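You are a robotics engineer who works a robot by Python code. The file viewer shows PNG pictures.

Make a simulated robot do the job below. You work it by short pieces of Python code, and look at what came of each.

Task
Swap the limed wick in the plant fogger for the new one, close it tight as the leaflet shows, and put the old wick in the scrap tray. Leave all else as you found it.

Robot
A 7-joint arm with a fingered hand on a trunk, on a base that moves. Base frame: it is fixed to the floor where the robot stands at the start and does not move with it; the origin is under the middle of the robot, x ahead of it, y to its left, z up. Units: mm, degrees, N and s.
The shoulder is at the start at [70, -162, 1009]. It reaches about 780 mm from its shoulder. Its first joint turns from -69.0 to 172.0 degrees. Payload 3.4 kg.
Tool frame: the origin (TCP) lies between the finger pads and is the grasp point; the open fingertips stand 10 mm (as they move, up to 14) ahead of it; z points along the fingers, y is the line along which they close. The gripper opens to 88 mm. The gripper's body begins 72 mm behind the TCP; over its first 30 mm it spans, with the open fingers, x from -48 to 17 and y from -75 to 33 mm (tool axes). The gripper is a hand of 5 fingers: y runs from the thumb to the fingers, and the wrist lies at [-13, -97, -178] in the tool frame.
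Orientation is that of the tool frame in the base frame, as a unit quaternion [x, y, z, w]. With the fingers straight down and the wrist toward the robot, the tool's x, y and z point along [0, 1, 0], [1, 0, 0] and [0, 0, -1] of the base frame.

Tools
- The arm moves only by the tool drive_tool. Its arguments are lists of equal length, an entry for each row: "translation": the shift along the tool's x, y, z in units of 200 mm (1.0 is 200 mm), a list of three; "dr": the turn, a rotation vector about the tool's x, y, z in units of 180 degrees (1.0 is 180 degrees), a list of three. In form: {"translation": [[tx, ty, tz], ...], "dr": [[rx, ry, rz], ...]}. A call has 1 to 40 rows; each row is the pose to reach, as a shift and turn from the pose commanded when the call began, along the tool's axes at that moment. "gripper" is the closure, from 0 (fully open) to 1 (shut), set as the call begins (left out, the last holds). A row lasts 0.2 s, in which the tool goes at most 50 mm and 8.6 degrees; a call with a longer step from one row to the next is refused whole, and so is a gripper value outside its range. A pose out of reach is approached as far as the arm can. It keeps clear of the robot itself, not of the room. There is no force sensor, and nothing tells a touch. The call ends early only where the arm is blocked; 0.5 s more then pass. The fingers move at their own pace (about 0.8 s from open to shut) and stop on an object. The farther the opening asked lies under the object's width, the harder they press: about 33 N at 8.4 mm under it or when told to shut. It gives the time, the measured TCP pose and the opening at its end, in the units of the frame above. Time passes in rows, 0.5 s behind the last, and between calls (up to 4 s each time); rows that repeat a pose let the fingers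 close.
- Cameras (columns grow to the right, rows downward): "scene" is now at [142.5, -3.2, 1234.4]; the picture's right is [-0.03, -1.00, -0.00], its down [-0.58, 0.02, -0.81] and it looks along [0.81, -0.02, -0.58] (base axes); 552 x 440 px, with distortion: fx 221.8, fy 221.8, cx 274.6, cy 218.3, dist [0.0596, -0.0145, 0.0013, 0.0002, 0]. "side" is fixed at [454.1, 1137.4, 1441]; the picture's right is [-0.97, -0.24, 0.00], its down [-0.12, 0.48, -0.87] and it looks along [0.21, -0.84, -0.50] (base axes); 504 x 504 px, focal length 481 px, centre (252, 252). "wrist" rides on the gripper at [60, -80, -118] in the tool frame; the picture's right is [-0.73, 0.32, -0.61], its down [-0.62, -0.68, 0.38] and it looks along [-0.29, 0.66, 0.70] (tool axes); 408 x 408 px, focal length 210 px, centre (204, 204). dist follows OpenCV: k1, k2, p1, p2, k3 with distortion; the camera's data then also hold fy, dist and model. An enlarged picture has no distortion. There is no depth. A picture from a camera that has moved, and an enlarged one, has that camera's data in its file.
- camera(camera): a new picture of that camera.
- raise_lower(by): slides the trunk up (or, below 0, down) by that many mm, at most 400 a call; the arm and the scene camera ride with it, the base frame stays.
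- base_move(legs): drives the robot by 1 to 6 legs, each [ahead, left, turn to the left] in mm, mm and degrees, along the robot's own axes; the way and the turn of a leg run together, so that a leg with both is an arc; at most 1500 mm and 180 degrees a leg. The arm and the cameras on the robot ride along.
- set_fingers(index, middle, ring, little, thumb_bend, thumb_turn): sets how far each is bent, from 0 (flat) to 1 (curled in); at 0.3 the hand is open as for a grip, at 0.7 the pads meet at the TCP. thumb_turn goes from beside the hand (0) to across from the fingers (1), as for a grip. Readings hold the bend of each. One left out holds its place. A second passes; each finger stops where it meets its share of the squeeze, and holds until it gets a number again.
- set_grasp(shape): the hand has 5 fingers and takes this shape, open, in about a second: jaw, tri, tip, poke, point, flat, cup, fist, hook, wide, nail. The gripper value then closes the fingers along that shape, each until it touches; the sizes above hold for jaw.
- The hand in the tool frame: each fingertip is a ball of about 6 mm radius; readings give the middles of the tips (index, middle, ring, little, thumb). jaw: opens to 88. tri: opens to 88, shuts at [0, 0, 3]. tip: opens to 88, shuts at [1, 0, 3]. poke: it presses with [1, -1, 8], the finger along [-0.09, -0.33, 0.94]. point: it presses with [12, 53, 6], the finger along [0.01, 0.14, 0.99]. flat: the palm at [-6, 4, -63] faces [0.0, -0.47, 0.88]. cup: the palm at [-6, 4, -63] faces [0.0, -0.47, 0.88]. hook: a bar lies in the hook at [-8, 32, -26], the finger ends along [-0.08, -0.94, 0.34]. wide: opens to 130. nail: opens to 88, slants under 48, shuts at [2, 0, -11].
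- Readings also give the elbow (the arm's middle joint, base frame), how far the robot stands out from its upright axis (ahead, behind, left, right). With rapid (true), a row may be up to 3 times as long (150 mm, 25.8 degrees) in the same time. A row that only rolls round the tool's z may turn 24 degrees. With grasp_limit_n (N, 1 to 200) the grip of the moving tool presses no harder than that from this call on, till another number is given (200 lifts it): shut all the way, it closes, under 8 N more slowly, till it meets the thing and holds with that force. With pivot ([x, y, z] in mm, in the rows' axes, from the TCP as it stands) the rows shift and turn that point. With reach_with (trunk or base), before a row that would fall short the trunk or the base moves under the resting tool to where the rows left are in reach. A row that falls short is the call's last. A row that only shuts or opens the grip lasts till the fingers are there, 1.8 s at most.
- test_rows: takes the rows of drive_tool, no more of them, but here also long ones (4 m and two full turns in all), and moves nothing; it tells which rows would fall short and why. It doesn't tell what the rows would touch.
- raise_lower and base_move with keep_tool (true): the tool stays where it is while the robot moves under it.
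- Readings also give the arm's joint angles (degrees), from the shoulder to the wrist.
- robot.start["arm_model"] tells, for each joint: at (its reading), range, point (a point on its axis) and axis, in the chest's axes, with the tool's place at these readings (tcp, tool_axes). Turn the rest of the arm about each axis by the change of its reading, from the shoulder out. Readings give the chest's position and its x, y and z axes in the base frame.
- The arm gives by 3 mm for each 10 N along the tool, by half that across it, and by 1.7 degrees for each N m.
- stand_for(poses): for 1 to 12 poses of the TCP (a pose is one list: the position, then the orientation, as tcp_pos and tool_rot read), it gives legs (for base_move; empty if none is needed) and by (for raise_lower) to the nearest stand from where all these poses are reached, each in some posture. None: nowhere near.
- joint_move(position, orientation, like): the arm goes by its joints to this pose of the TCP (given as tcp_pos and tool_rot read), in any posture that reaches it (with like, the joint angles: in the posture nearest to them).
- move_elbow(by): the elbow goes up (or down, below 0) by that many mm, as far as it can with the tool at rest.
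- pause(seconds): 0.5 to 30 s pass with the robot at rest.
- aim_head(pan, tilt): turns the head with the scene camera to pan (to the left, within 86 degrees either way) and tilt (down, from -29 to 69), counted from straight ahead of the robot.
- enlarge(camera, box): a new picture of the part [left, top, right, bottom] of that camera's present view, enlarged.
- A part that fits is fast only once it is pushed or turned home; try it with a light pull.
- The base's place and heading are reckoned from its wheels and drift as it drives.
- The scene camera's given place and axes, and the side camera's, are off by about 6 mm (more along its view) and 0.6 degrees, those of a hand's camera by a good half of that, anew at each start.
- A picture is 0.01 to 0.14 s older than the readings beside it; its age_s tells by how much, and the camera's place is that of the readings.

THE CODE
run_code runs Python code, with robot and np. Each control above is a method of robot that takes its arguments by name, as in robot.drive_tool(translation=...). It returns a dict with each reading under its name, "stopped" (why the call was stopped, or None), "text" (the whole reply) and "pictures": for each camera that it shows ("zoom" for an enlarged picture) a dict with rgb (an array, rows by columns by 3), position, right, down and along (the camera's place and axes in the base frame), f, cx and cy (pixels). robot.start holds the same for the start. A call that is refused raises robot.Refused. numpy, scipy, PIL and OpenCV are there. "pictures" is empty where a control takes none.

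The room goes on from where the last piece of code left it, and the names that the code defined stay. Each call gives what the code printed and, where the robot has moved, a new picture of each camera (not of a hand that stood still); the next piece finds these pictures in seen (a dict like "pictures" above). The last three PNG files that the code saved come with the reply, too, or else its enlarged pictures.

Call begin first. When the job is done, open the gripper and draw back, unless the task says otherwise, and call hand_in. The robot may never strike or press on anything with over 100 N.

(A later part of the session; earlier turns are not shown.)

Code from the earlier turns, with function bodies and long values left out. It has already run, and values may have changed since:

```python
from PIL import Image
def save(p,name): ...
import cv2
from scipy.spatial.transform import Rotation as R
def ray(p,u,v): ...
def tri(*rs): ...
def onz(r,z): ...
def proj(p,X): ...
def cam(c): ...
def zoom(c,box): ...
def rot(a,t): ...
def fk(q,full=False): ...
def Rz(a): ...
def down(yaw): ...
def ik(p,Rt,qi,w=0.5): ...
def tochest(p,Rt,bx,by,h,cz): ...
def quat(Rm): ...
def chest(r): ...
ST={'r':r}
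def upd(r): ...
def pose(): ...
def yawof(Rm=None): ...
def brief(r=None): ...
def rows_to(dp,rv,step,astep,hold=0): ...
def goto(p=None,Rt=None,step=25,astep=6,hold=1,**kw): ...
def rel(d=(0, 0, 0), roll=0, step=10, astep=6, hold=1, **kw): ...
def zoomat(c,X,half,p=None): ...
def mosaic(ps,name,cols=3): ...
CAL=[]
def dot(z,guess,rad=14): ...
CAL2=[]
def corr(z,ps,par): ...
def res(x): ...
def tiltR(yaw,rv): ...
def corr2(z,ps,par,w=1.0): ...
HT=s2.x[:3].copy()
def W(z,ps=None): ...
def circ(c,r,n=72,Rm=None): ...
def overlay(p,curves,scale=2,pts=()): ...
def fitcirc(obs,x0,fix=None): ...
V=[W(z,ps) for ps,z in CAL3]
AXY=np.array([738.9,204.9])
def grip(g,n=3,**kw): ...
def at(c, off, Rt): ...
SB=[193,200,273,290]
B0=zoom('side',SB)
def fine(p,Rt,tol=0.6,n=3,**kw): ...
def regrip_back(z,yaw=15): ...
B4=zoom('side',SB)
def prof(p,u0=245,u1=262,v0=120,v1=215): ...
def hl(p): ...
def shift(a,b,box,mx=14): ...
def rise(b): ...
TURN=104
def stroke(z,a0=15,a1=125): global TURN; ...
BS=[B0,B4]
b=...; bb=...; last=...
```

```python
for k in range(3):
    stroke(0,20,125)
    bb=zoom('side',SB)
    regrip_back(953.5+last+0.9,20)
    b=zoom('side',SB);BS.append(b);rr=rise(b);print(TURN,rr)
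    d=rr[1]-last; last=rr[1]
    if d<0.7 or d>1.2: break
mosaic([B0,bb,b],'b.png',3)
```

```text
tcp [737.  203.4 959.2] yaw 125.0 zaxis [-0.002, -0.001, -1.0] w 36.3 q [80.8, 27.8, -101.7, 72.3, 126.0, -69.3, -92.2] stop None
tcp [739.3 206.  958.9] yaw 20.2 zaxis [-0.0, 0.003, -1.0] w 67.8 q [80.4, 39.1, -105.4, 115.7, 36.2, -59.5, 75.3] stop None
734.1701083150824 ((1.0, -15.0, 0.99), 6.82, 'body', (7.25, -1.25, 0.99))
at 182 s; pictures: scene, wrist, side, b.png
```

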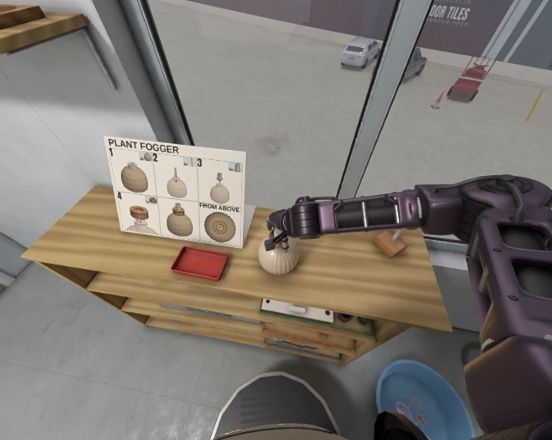

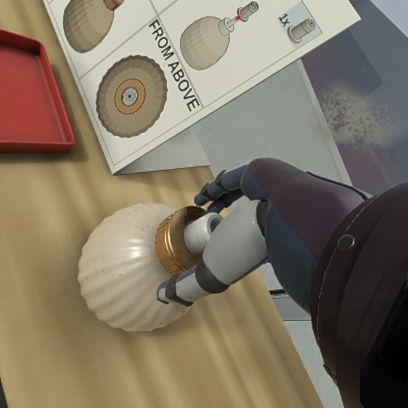

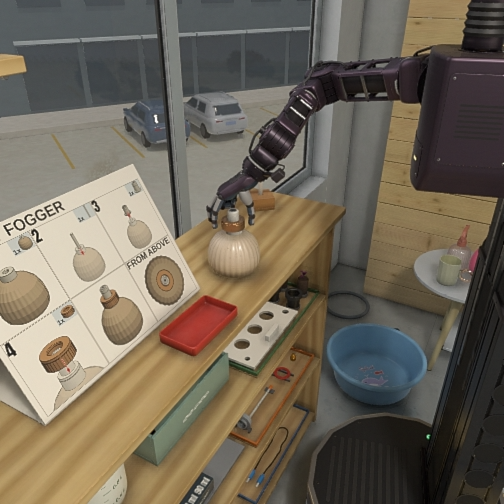

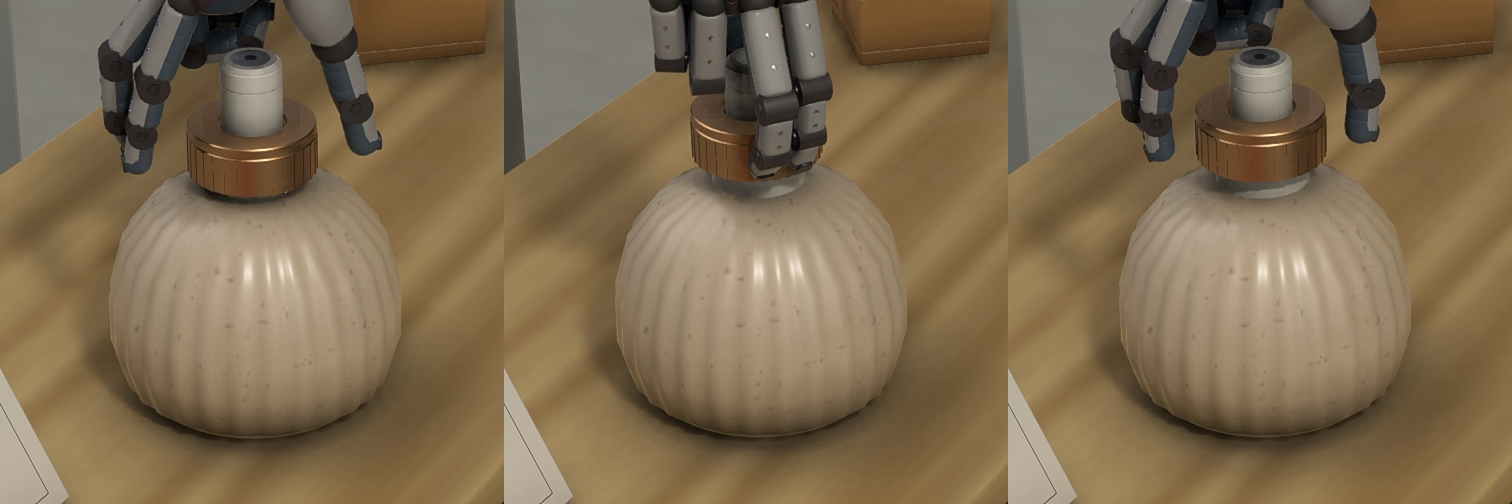

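```python
AXY=np.array([738.6,203.9])
fine(np.array([*AXY,959.5]),down(20),n=2); brief()
grip(1,3,grasp_limit_n=15)
rel(d=(0,0,0.4),roll=45,astep=4); brief(); TURN+=45
b1=zoom('side',SB)
rel(d=(0,0,3),step=1,hold=2); brief()
b2=zoom('side',SB)
print(shift(b,b1,(200,300,300,400),12),shift(b1,b2,(200,300,300,400),12),shift(b1,b2,(275,130,320,180),12))
mosaic([b,b1,b2],'b.png',3)
```

```text
tcp [738.3 203.7 958.2] yaw 20.0 zaxis [-0.002, 0.001, -1.0] w 67.8 q [80.4, 39.3, -105.4, 115.8, 36.2, -59.8, 75.3] stop None
tcp [738.8 203.3 958.5] yaw 65.0 zaxis [-0.005, -0.003, -1.0] w 42.3 q [93.9, 38.0, -123.4, 102.3, 86.2, -22.3, 0.0] stop None
tcp [738.9 203.6 962.3] yaw 65.0 zaxis [-0.005, -0.003, -1.0] w 42.3 q [94.2, 38.1, -123.2, 102.6, 86.5, -22.6, -0.1] stop None
(0.0, 0.0, 1.0) (0.0, 0.0, 1.0) (-0.5, -7.0, 0.95)
at 189 s; pictures: scene, wrist, side, b.png
```

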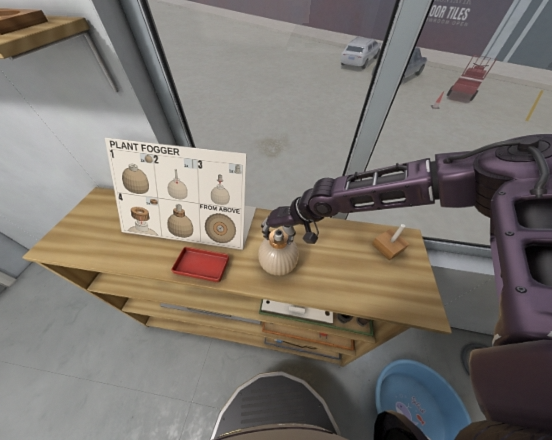

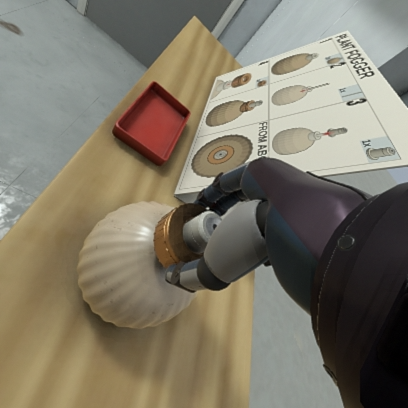

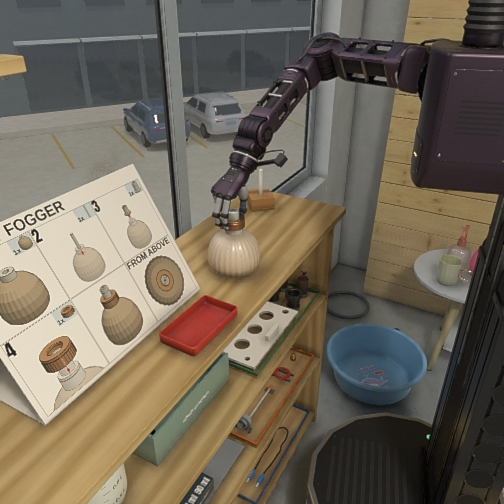

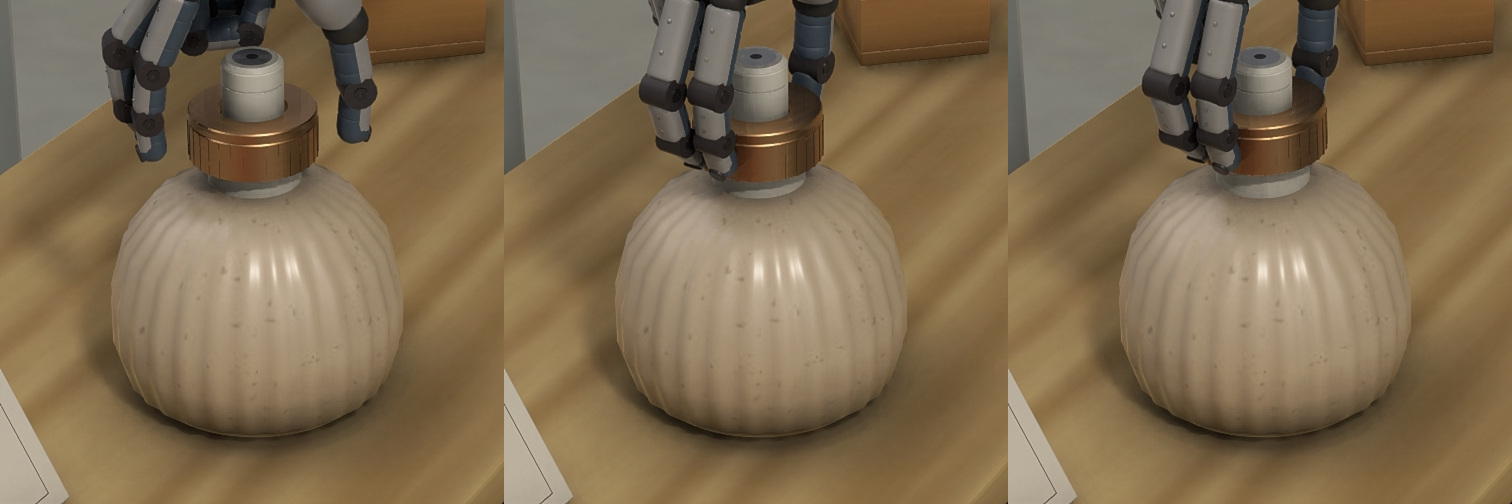

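```python
rel(d=(0,0,15),step=2.5); brief(); b1=zoom('side',SB)
rel(d=(0,0,25),step=3); brief(); b2=zoom('side',SB)
rel(d=(0,0,35),step=6); brief(); b3=zoom('side',[193,180,273,270])
mosaic([b1,b2,b3],'b.png',3)
```

```text
tcp [738.8 202.8 976. ] yaw 65.0 zaxis [-0.005, -0.003, -1.0] w 42.3 q [95.9, 38.9, -122.4, 104.0, 87.9, -24.3, -0.3] stop None
tcp [ 739.4  203.  1002.2] yaw 65.0 zaxis [-0.005, -0.003, -1.0] w 42.3 q [98.7, 40.1, -120.8, 105.8, 90.6, -27.3, -1.1] stop None
tcp [ 738.7  202.4 1036.6] yaw 65.0 zaxis [-0.005, -0.003, -1.0] w 42.3 q [102.3, 41.7, -118.2, 107.7, 94.6, -31.6, -2.3] stop None
at 195 s; pictures: scene, wrist, side, b.png
```

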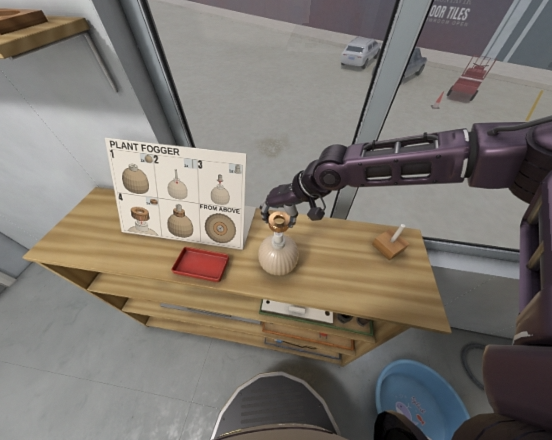

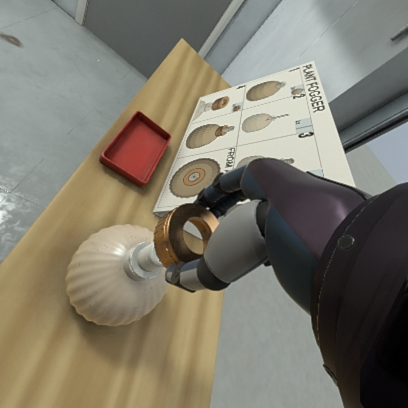

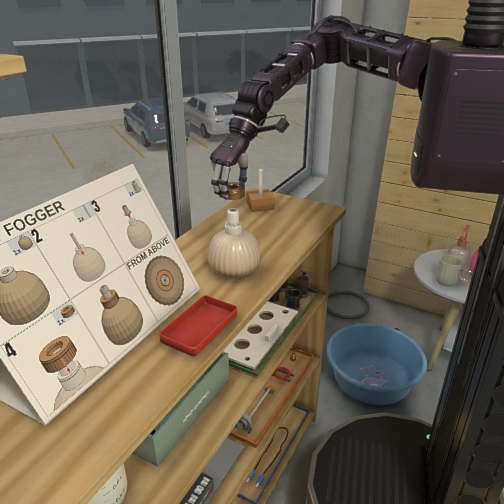

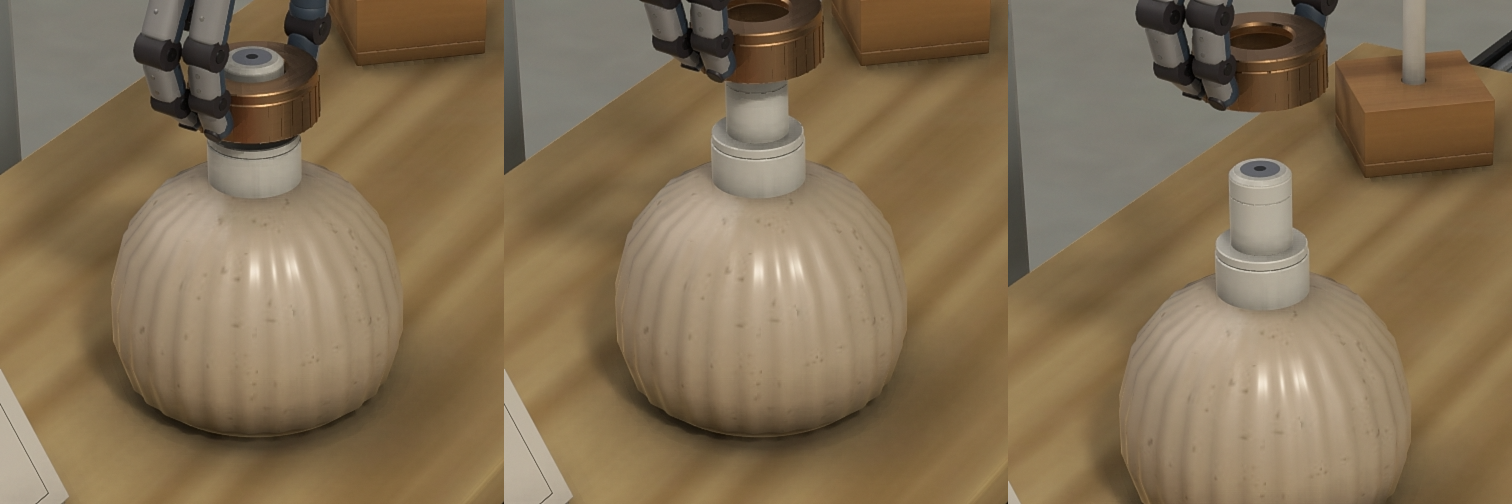

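```python
C1=[W(z,ps) for ps,z in CAL]; C2=[W(z,ps) for ps,z in CAL2]
print(tri(ray(C1[0],84,45),ray(C1[3],254,103),ray(C2[0],188,123),ray(V[2],273,70)))
print(tri(ray(C1[0],400,112),ray(V[3],336,99),ray(V[1],336,156)))
zc=W(zoomat('wrist',pose()[0],50)); p,Rm=pose()
cs=[circ(p+[0,0,8.3],25.6),circ(p+[0,0,-12.7],26),circ(p+[0,0,8.3],14)]
Image.fromarray(overlay(zc,cs,2)).save('a.png')
```

```text
(array([787.23, 315.35, 837.71]), [0.6, 1.2, 0.7, 1.0])
(array([831.12, 237.18, 959.09]), [17.2, 8.6, 9.7])
at 195 s; pictures: a.png
```

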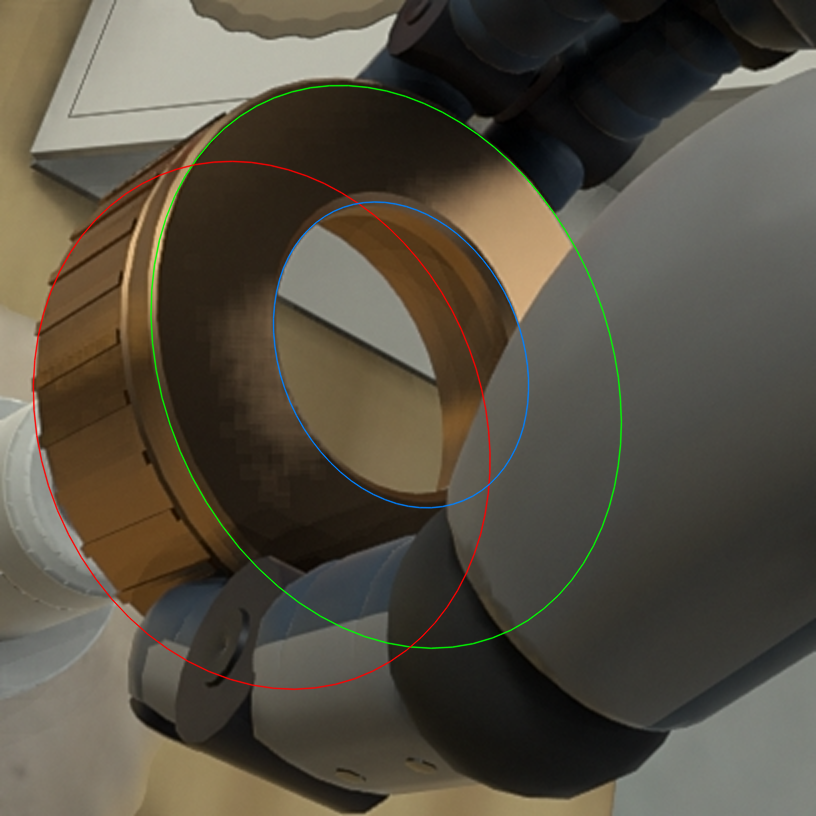

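```python
CXY=np.array([650.,-30])
goto([*CXY,1030],down(65),step=20); brief()
goto([*CXY,875],down(65),step=15,hold=2); brief()
goto([*CXY,858],down(65),step=5,hold=2); brief()
Z=[];ZW=[]
box=None
for k in range(5):
    Z.append(zoomat('side',[*CXY,850],25)); ZW.append(zoomat('wrist',pose()[0],60))
    if k<4: rel(d=(0,0,-2),hold=2); brief()
for k in range(4): print(shift(Z[k],Z[k+1],(200,230,300,300),12), shift(ZW[k],ZW[k+1],(40,150,120,250),8))
mosaic(Z,'a.png',3)
```

```text
tcp [ 649.2  -29.5 1029.1] yaw 64.9 zaxis [-0.001, 0.004, -1.0] w 0.4 q [104.1, 85.8, -117.2, 113.0, 114.0, -50.0, -50.1] stop None
tcp [649.2 -29.6 876.7] yaw 64.9 zaxis [0.007, -0.006, -1.0] w 0.1 q [76.3, 72.9, -119.3, 97.8, 127.8, -25.3, -75.8] stop None
tcp [650.4 -30.9 858. ] yaw 64.8 zaxis [-0.004, -0.001, -1.0] w 0.1 q [71.4, 70.7, -116.6, 94.0, 131.8, -25.0, -80.3] stop None
tcp [651.  -30.9 855.7] yaw 64.8 zaxis [-0.002, -0.002, -1.0] w 0.1 q [70.9, 70.4, -116.4, 93.8, 132.0, -24.8, -80.6] stop None
tcp [651.3 -30.8 853.5] yaw 64.8 zaxis [-0.004, -0.001, -1.0] w 0.1 q [70.5, 70.2, -116.1, 93.4, 132.3, -24.8, -81.0] stop None
tcp [650.9 -30.2 851.3] yaw 64.9 zaxis [-0.004, -0.001, -1.0] w 0.1 q [69.8, 70.1, -115.8, 93.1, 132.7, -24.6, -81.6] stop None
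tcp [651.4 -31.2 849.9] yaw 64.8 zaxis [-0.003, -0.003, -1.0] w 0.1 q [69.5, 69.9, -115.5, 92.7, 133.0, -24.7, -82.0] stop None
(-2.0, 7.5, 0.98) (4.25, -7.0, 0.93)
(-2.0, 6.0, 0.99) (-3.25, -4.0, 0.93)
(3.0, 7.5, 0.98) (6.0, -2.25, 0.92)
(-1.75, 3.25, 1.0) (-0.75, -5.75, 0.97)
at 205 s; pictures: scene, wrist, side, a.png
```

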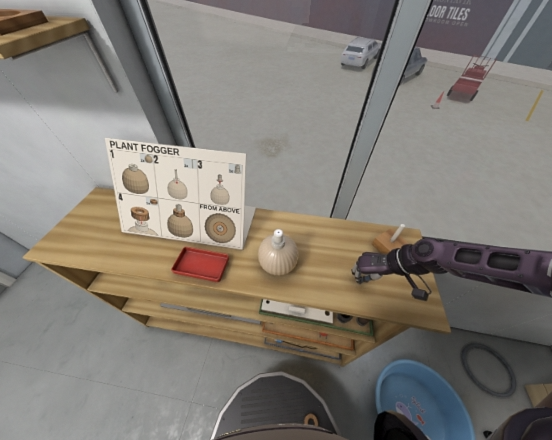

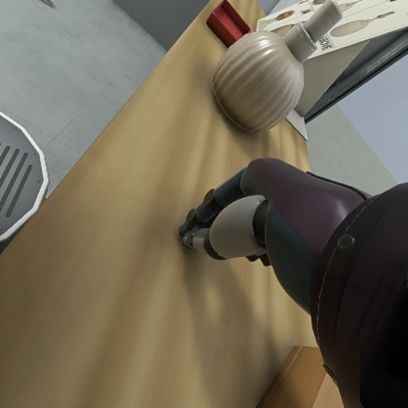

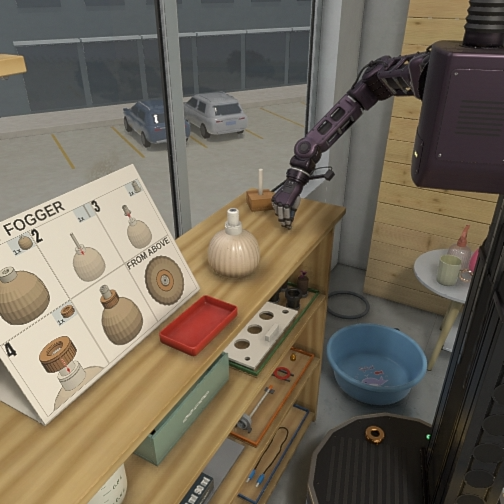

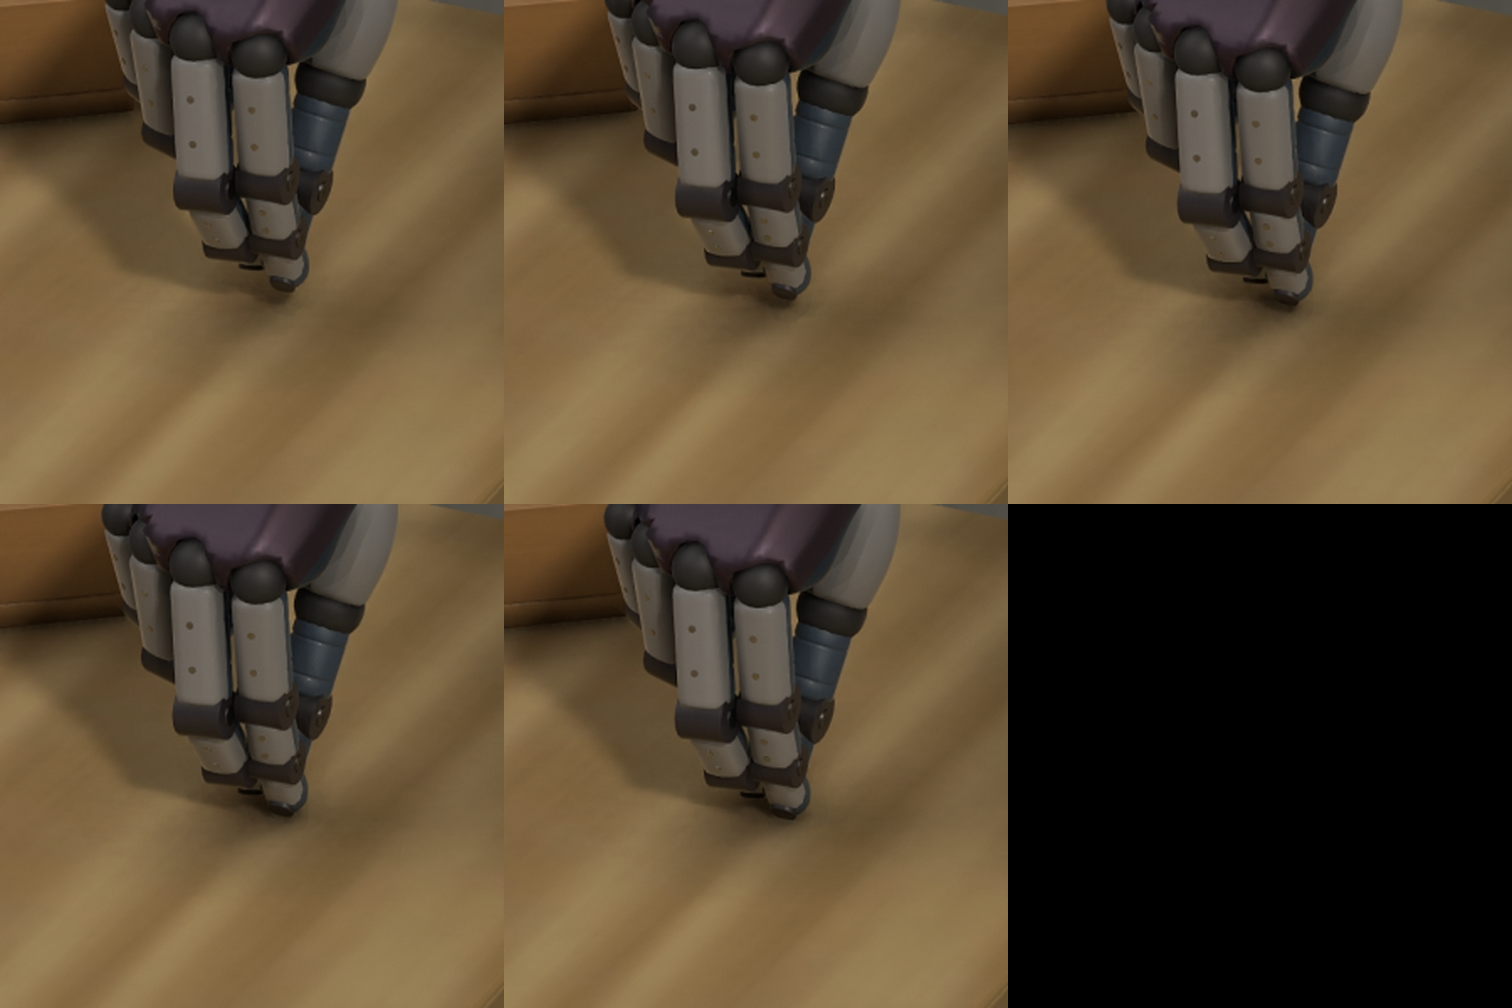

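```python
goto([*CXY,1000],down(65),step=15,hold=2); brief()
r=upd(robot.aim_head(pan=-15,tilt=69)); print(r['text'])
s1=cam('scene'); save(s1,'a.png')
z1=zoom('side',[335,400,419,484]); save(z1,'b.png')
```

```text
tcp [651.2 -30.4 998.7] yaw 65.3 zaxis [-0.0, 0.008, -1.0] w 0.1 q [95.1, 84.0, -114.8, 110.6, 114.9, -44.9, -54.7] stop None
time_s: 212.1
tcp_pos: [651.1, -30.4, 998.7]
tool_rot: [0.214, 0.977, 0.004, -0.001]
width: 0.1
shape: tri
bend: [0.7, 0.71, 1.0, 1.0, 0.7, 1.0]
fingertips: [[6.1, 3.8, 2.4], [-6.3, 3.0, 1.6], [-21.5, -3.8, -55.3], [-31.6, -4.6, -58.9], [0.9, 1.2, 1.6]]
joint angles: [95.1, 84.0, -114.8, 110.6, 114.9, -44.9, -54.7]
elbow: [389.2, -213.1, 1262.6]
trunk travel left (down, up): [-756.0, 184.0]
robot x, y, heading: [260.5, 252.9, 0.4]
stands out: [446.0, 261.0, 261.0, 532.0]
chest position: [258.2, 249.9, 1270.9]
chest axes: [[1.0, 0.0067, -0.0002], [-0.0067, 1.0, 0.0024], [0.0002, -0.0024, 1.0]]
head pan, tilt: [-15.0, 68.8]
at 212 s; pictures: scene, wrist, side, a.png, b.png
```

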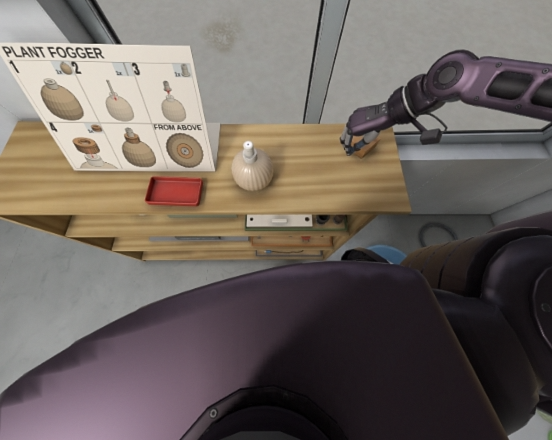

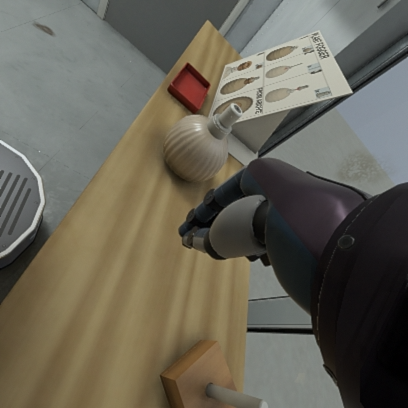

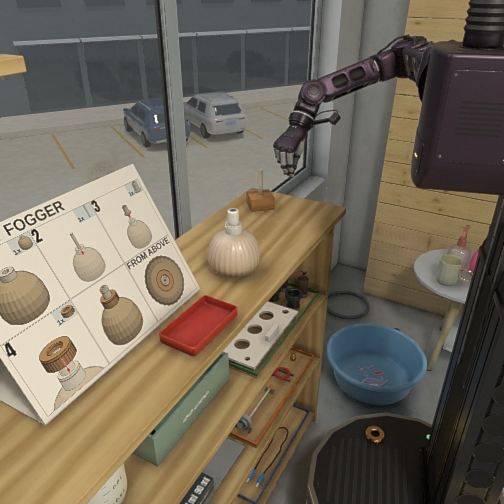

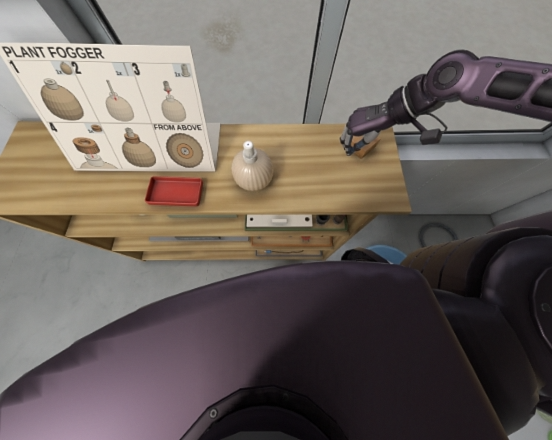

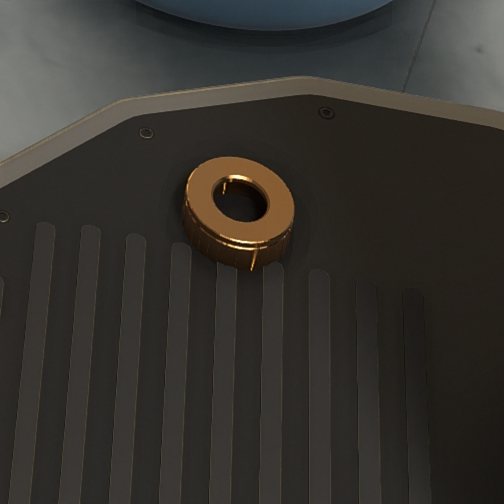

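```python
upd(robot.aim_head(pan=-5,tilt=50))
s1=cam('scene'); z2=zoom('scene',[265,366,357,439]); save(z2,'a.png')
sdp=cam('side')
print(proj(sdp,[*AXY,988.3]), proj(s1,[*AXY,988.3]))
print(onz(ray(z1,239.5,199),290))
for zz in (283,300,340):
  for yaw in (0,45,90,135,180):
    try:
        r=robot.stand_for(poses=[[339,137,zz]+quat(down(yaw))]); print(zz,yaw,r['text'].replace('\n',' | '))
    except Exception as e: print(e)
```

```text
[229.96 209.23] [279.15 234.31]
[338.4 134.6 290. ]
283 0 legs: [] | by: -400.0
283 45 legs: [] | by: -400.0
283 90 legs: [] | by: -400.0
283 135 legs: [] | by: -400.0
283 180 legs: [] | by: -400.0
300 0 legs: [] | by: -400.0
300 45 legs: [] | by: -400.0
300 90 legs: [] | by: -400.0
300 135 legs: [] | by: -400.0
300 180 legs: [] | by: -400.0
340 0 legs: [] | by: -300.0
340 45 legs: [] | by: -300.0
340 90 legs: [] | by: -300.0
340 135 legs: [] | by: -300.0
340 180 legs: [] | by: -400.0
at 216 s; pictures: scene, wrist, side, a.png
```

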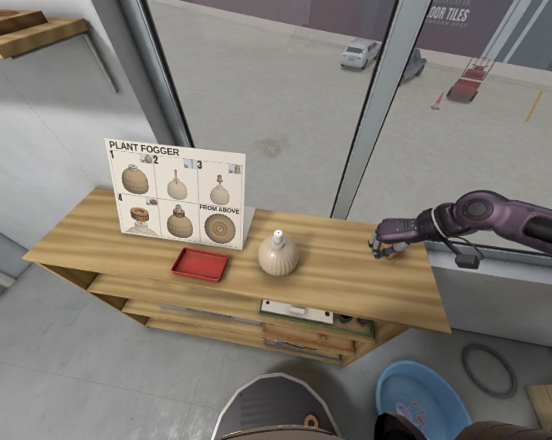

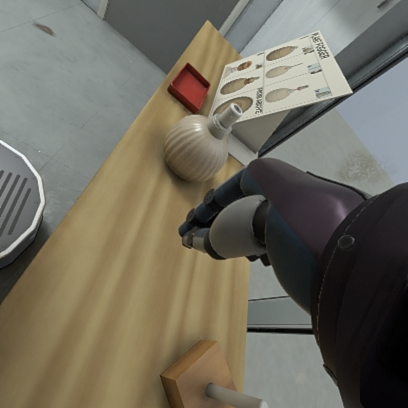

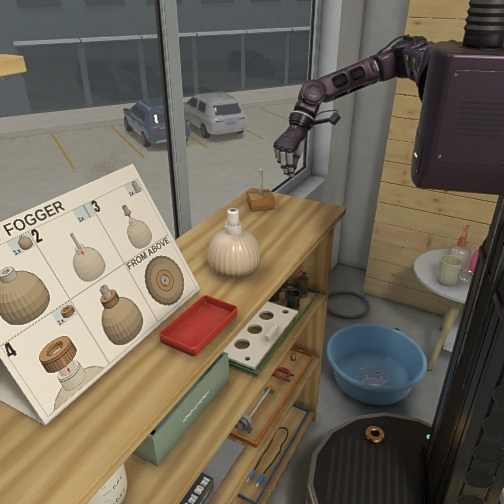

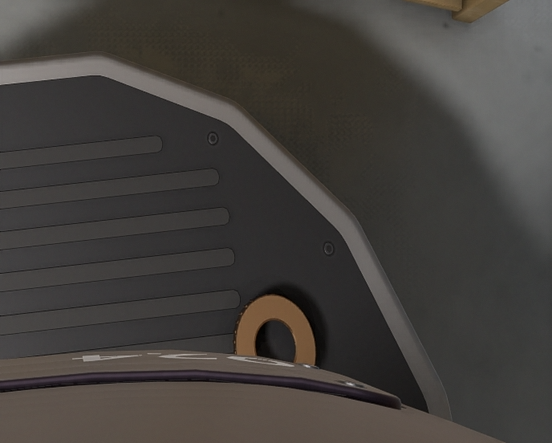

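```python
print(tri(ray(z2,275,340),ray(z1,239.5,199)))
def test(wps):
    p0,R0_=pose(); tr=[];dr=[]
    for p,Rt in wps:
        tr.append((R0_.T@(np.array(p,float)-p0)/200).tolist()); dr.append((R.from_matrix(R0_.T@Rt).as_rotvec()/np.pi).tolist())
    r=robot.test_rows(translation=tr,dr=dr); print(r['text']); return r
wps=[([520,-50,1000],down(65)),([400,-60,950],down(65)),([380,-30,850],down(65)),([370,0,780],down(65)),([345,120,760],down(65)),([340,135,700],down(65))]
test(wps)
c,Rc=chest(ST['r']); q=np.array(ST['r']['joint angles'])
for p,Rt in wps:
    q,e=ik(Rc.T@(np.array(p)-c),Rc.T@Rt,q); pts=fk(q,True)[2]; print(q.round(0),round(e,1),Rc@pts[3]+c,Rc@pts[5]+c)
robot.aim_head(pan=-80,tilt=50); save(cam('scene'),'a.png'); upd(robot.aim_head(pan=-5,tilt=50));
```

```text
(array([340.72, 105.12, 256.58]), [5.7, 5.7])
every row is in reach
fingertips at the last pose, as now bent (base frame): [[334.0, 141.0, 697.0], [346.0, 135.0, 698.0], [356.0, 123.0, 755.0], [365.0, 117.0, 759.0], [338.0, 136.0, 698.0]]
[ 56. 108. -87. 130. 118. -38. -67.] 0.0 [ 274.96 -213.72 1310.17] [ 490.52 -143.2  1177.8 ]
[  59.  121. -115.  133.  123.  -28.  -97.] 0.0 [ 206.22 -189.47 1329.44] [ 370.5  -153.21 1127.8 ]
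[  70.  102. -147.  124.  164.   -6. -144.] 1.2 [ 279.43 -216.99 1263.44] [ 351.17 -123.39 1028.81]
[ -9.  81. -78. 114.  83.  11. -63.] 0.0 [ 324.77 -210.99 1191.98] [340.51 -93.2  957.81]
[   9.   63. -104.  120.  135.   31. -115.] 0.0 [ 349.98 -172.59 1105.16] [315.49  26.8  937.79]
[   4.   53. -100.  104.  128.   27. -108.] 0.0 [ 341.29 -141.49 1063.3 ] [310.49  41.8  877.8 ]
at 223 s; pictures: scene, wrist, side, a.png
```

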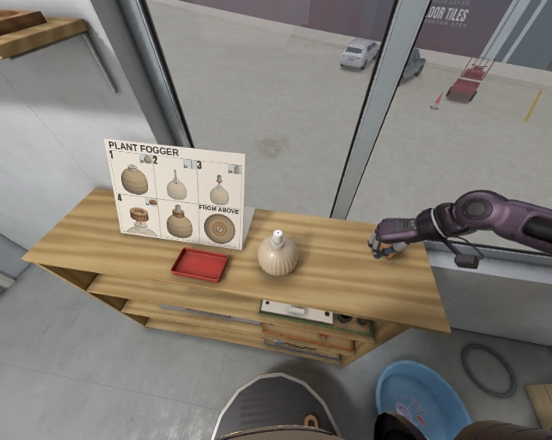

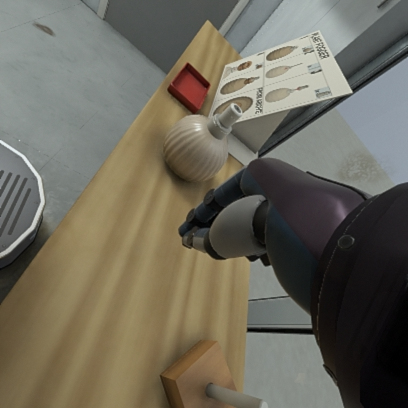

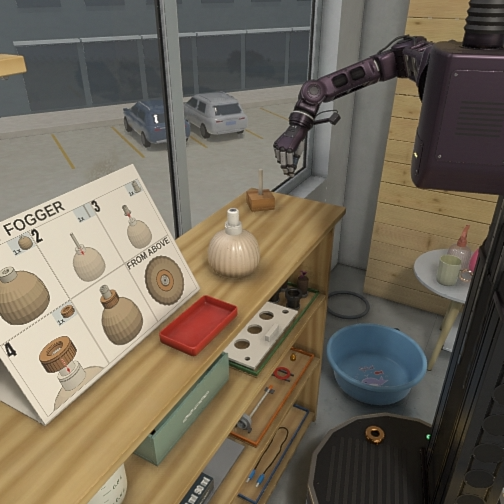

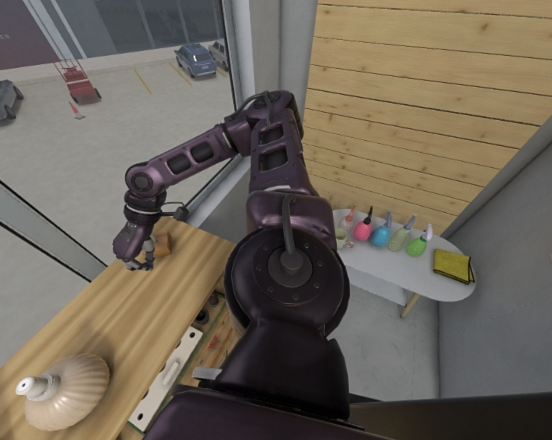

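```python
grip(0.1,2)
for p,Rt in wps[:5]:
    r=goto(p,Rt,step=20); brief(); print('   elbow',r['elbow'])
    if r['stopped']: break
```

```text
tcp [ 518.   -49.9 1000.8] yaw 65.2 zaxis [0.0, 0.0, -1.0] w 78.9 q [98.1, 111.7, -117.2, 130.0, 106.2, -53.0, -58.0] stop None
   elbow [243.1, -205.0, 1242.3]
tcp [401.8 -58.5 948.7] yaw 64.7 zaxis [0.002, -0.0, -1.0] w 78.9 q [91.4, 132.7, -126.7, 132.9, 103.8, -51.5, -80.0] stop None
   elbow [140.3, -152.7, 1250.6]
tcp [378.4 -30.6 851.6] yaw 65.0 zaxis [-0.001, -0.004, -1.0] w 78.9 q [70.6, 102.3, -147.3, 124.0, 157.3, -6.0, -137.8] stop None
   elbow [272.5, -216.7, 1264.5]
tcp [378.5 -31.  849.2] yaw 65.0 zaxis [-0.001, -0.004, -1.0] w 78.9 q [70.9, 102.0, -147.8, 123.8, 159.3, -5.9, -139.7] stop None
   elbow [275.0, -215.3, 1263.3]
tcp [377.5 -27.4 850. ] yaw 65.2 zaxis [-0.009, -0.002, -1.0] w 78.9 q [69.7, 101.2, -147.1, 124.0, 162.0, -5.4, -141.8] stop None
   elbow [281.5, -214.5, 1263.1]
at 233 s; pictures: scene, wrist, side
```

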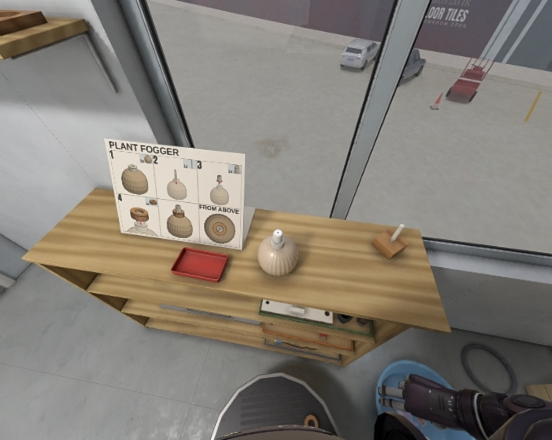

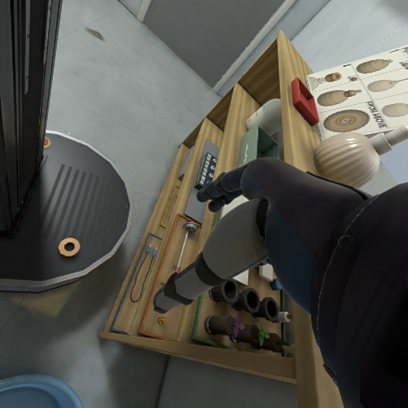

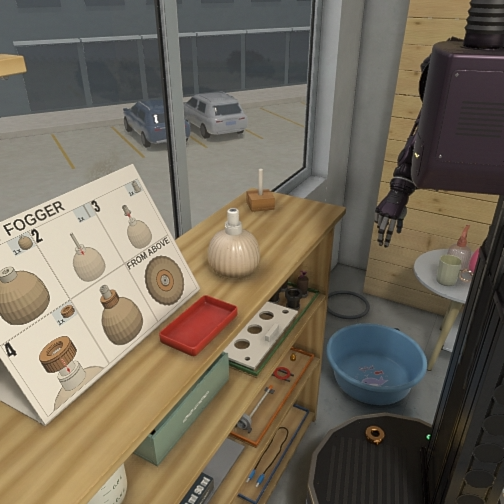

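```python
print(ST['r']['text'][:400])
def sim_joint(q1):
    c,Rc=chest(ST['r']); qa=np.array(ST['r']['joint angles'])
    for t in np.linspace(0,1,7):
        q=qa+(q1-qa)*t; p,Rm,pts=fk(q,True); print(round(t,2),'tcp',Rc@p+c,'elbow',Rc@pts[3]+c,'wrist',Rc@pts[5]+c,'z',(Rc@Rm)[:,2])
c,Rc=chest(ST['r'])
PT1=np.array([345,40,740.])
q1,e=ik(Rc.T@(PT1-c),Rc.T@down(65),np.array([-9,70,-85,114,100,15,-80.]));print(q1,e)
sim_joint(q1)
zz=W(zoom('wrist',[35,212,103,280]));save(zz,'a.png')
```

```text
time_s: 232.9
tcp_pos: [377.5, -27.4, 850.0]
tool_rot: [0.215, 0.977, -0.002, -0.004]
width: 78.9
shape: tri
bend: [0.34, 0.34, 0.95, 0.96, 0.33, 0.98]
fingertips: [[6.4, 47.0, 2.7], [-7.1, 45.3, 3.1], [-21.0, -5.7, -47.0], [-30.6, -7.0, -50.9], [-0.9, -46.4, 3.7]]
joint angles: [69.7, 101.2, -147.1, 124.0, 162.0, -5.4, -141.8]
elbow: [281.5, -214.5, 1263.1]
out of reach, approached as far as the 
[ -9.29  70.52 -81.47 108.99 102.74  14.71 -85.52] 0.0009691998625454464
0.0 tcp [378.84 -28.01 849.7 ] elbow [ 281.   -217.45 1261.85] wrist [ 351.18 -121.01 1027.9 ] z [-0.01 -0.   -1.  ]
0.17 tcp [375.08 -46.9  832.97] elbow [ 309.05 -220.48 1258.82] wrist [ 360.41 -125.64 1019.39] z [-0.04 -0.09 -1.  ]
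0.33 tcp [375.13 -50.29 813.75] elbow [ 331.74 -220.3  1244.33] wrist [ 366.65 -121.34 1003.61] z [-0.05 -0.14 -0.99]
0.5 tcp [374.51 -39.02 792.48] elbow [ 345.4  -217.13 1221.17] wrist [ 366.56 -109.59  982.54] z [-0.04 -0.14 -0.99]
0.67 tcp [369.98 -16.5  771.44] elbow [ 347.5  -211.27 1193.16] wrist [358.18 -92.54 959.18] z [-0.02 -0.11 -0.99]
0.83 tcp [360.14  11.92 753.33] elbow [ 337.   -203.04 1164.7 ] wrist [340.97 -72.8  936.7 ] z [-0.01 -0.06 -1.  ]
1.0 tcp [345.01  39.99 739.99] elbow [ 314.32 -192.79 1140.23] wrist [315.5 -53.2 917.8] z [ 0.  0. -1.]
at 233 s; pictures: a.png
```

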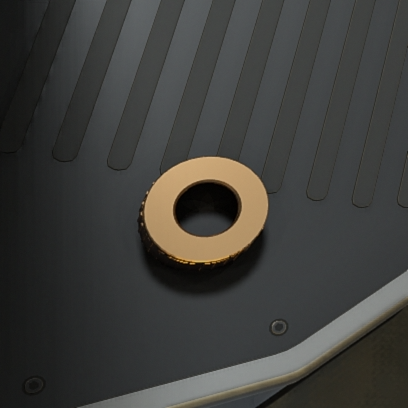

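```python
OC=[(zz,(206.5,208.5))]
r=upd(robot.joint_move(position=PT1.tolist(),orientation=quat(down(65)),like=q1.tolist())); brief(); print(r['elbow'])
r=upd(robot.raise_lower(by=-200)); brief(); print(r['elbow'],r['chest position'])
Xc=np.array([340,105,257.])
za=W(zoomat('wrist',Xc,40));save(za,'a.png')
```

```text
tcp [345.5  39.7 740.6] yaw 65.0 zaxis [0.002, -0.0, -1.0] w 78.9 q [-8.4, 70.6, -82.4, 109.0, 103.1, 14.9, -85.7] stop None
[317.6, -190.4, 1143.0]
tcp [344.4  39.6 539.5] yaw 65.0 zaxis [0.002, -0.0, -1.0] w 78.9 q [-10.0, 70.5, -80.4, 109.0, 103.2, 14.2, -86.2] stop None
[311.7, -188.3, 939.7] [256.9, 250.9, 1069.6]
at 239 s; pictures: scene, wrist, side, a.png
```

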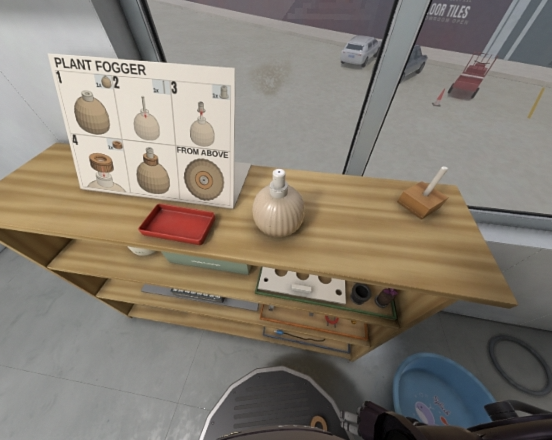

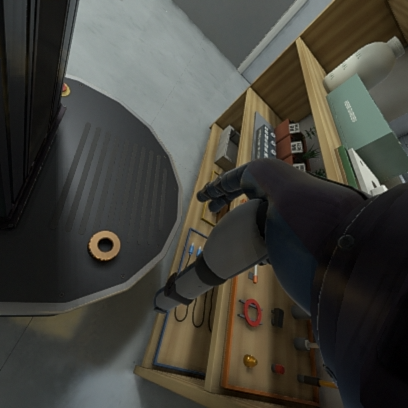

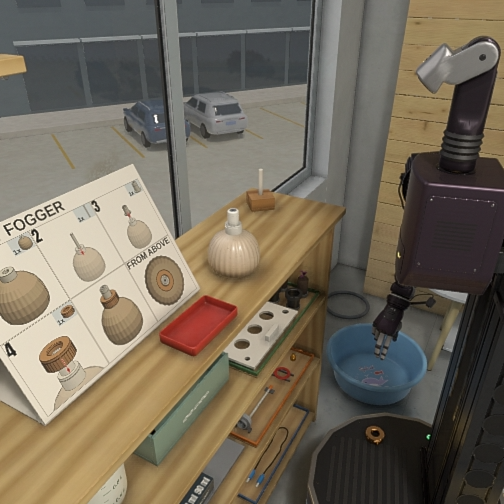

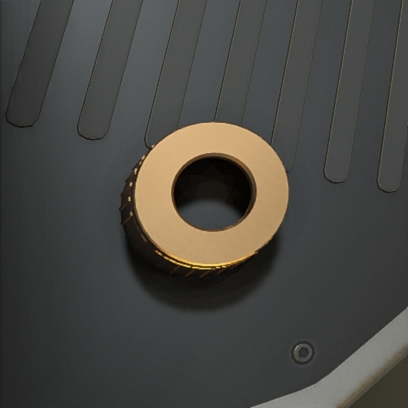

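```python
print(fitcirc([(za,[(134,200),(289,190),(212,123),(205,265)]),(zz,[(144,212),(268,205),(208,157),(200,259)])],[340,105,257,25.6]))
print(fitcirc([(za,[(134,200),(289,190),(212,123),(205,265)])],[340,105,257,25.6],{3:25.6}))
r=upd(robot.raise_lower(by=-170)); brief(); print(r['elbow'],r['chest position'])
zb=W(zoomat('wrist',Xc,45))
goto([341,108,340],down(65),step=15,hold=2); brief(); print(ST['r']['text'][-700:])
zc=W(zoomat('wrist',Xc,45))
mosaic([zb,zc],'a.png')
```

```text
(array([338.56, 100.19, 286.56,  24.38]), np.float64(0.6846840229112955))
(array([343.44, 105.65, 265.05,  25.6 ]), np.float64(0.10815064364794687))
tcp [344.6  39.9 370.3] yaw 65.0 zaxis [0.002, -0.0, -1.0] w 78.9 q [-9.7, 70.8, -80.8, 109.4, 103.7, 14.4, -86.6] stop None
[312.3, -189.8, 772.7] [257.5, 250.8, 897.7]
tcp [339.4 109.  338.9] yaw 65.2 zaxis [0.002, -0.002, -1.0] w 78.9 q [-2.0, 58.8, -90.9, 106.6, 126.4, 21.8, -109.1] stop None
time_s: 243.3
tcp_pos: [339.4, 109.0, 338.9]
tool_rot: [0.215, 0.977, -0.001, 0.001]
width: 78.9
shape: tri
bend: [0.34, 0.34, 0.95, 0.96, 0.33, 0.98]
fingertips: [[6.4, 47.0, 2.7], [-7.1, 45.3, 3.1], [-21.0, -5.7, -47.0], [-30.6, -7.0, -50.9], [-0.9, -46.4, 3.7]]
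joint angles: [-2.0, 58.8, -90.9, 106.6, 126.4, 21.8, -109.1]
elbow: [323.7, -157.8, 715.9]
joints allow a turn about the tool's z of: [110.0, -50.0]
trunk travel left (down, up): [-386.0, 554.0]
robot x, y, heading: [260.5, 252.9, 0.4]
stands out: [261.0, 261.0, 261.0, 477.0]
chest position: [257.5, 251.0, 897.7]
chest axes: [[1.0, 0.0067, 0.0006], [-0.0067, 1.0, 0.0019], [-0.0006, -0.0019, 1.0]]
head pan, tilt: [-5.1, 49.9]
at 243 s; pictures: scene, wrist, side, a.png
```

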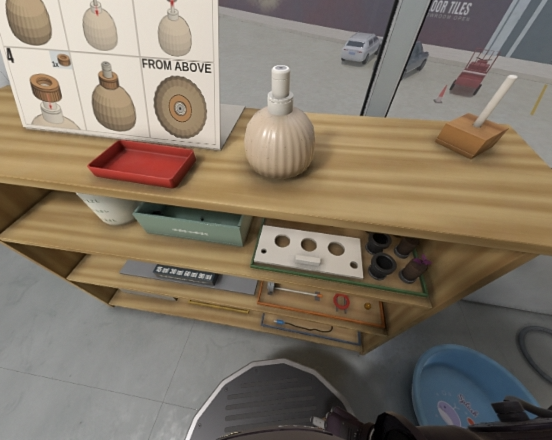

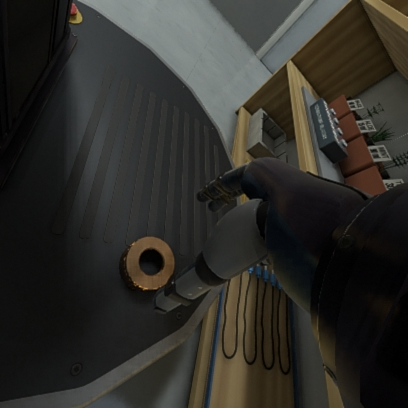

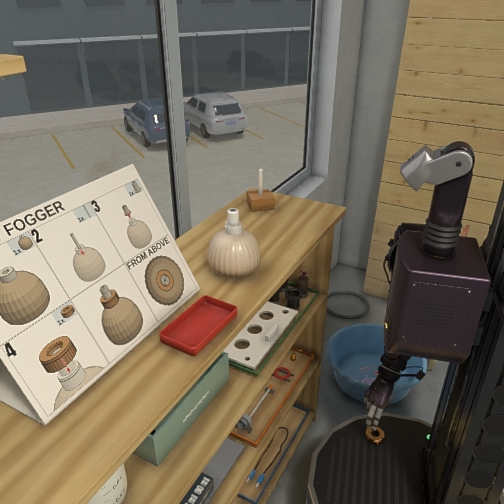

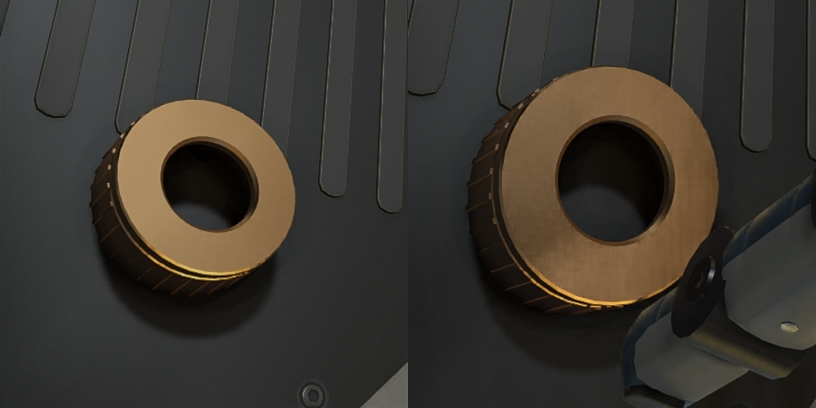

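```python
ob=[(zb,[(117,175),(295,200),(188,99),(215,273)]),(zc,[(94,180),(310,180),(205,67),(200,302)])]
print(fitcirc(ob,[340,105,257,25.6])); print(fitcirc(ob[1:],[340,105,257,25.6],{3:25.4})); print(fitcirc(ob[:1],[340,105,257,25.6],{3:25.4}))
x,_=fitcirc(ob,[340,105,257,25.6]); XC=x[:3]
cs=[circ(XC,25.4),circ(XC-[0,0,21],26),circ(XC,14)]
mosaic([overlay(zb,cs,1.5),overlay(zc,cs,1.5)],'a.png')
test([([XC[0],XC[1],z],down(65)) for z in (310,290,280,270,265,260,256,252)]);
```

```text
(array([342.35, 106.51, 264.27,  25.55]), np.float64(0.35807704569290566))
(array([341.71, 106.28, 264.68,  25.4 ]), np.float64(0.02289318764065235))
(array([341.95, 105.54, 266.63,  25.4 ]), np.float64(0.0653138448733001))
would fall short: row 8 (row 8: the arm would meet the robot's body; short by 6.0 mm and 0.0 degrees; no clear posture reaches the last pose from here; it does with the base -200.0 mm ahead and 0.0 to the left; with reach_with the robot looks for a place from which the rows are in reach)
fingertips at the last pose, as now bent (base frame): [[357.0, 150.0, 250.0], [369.0, 144.0, 250.0], [361.0, 91.0, 300.0], [369.0, 86.0, 305.0], [324.0, 64.0, 250.0]]
at 243 s; pictures: scene, wrist, side, a.png
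```

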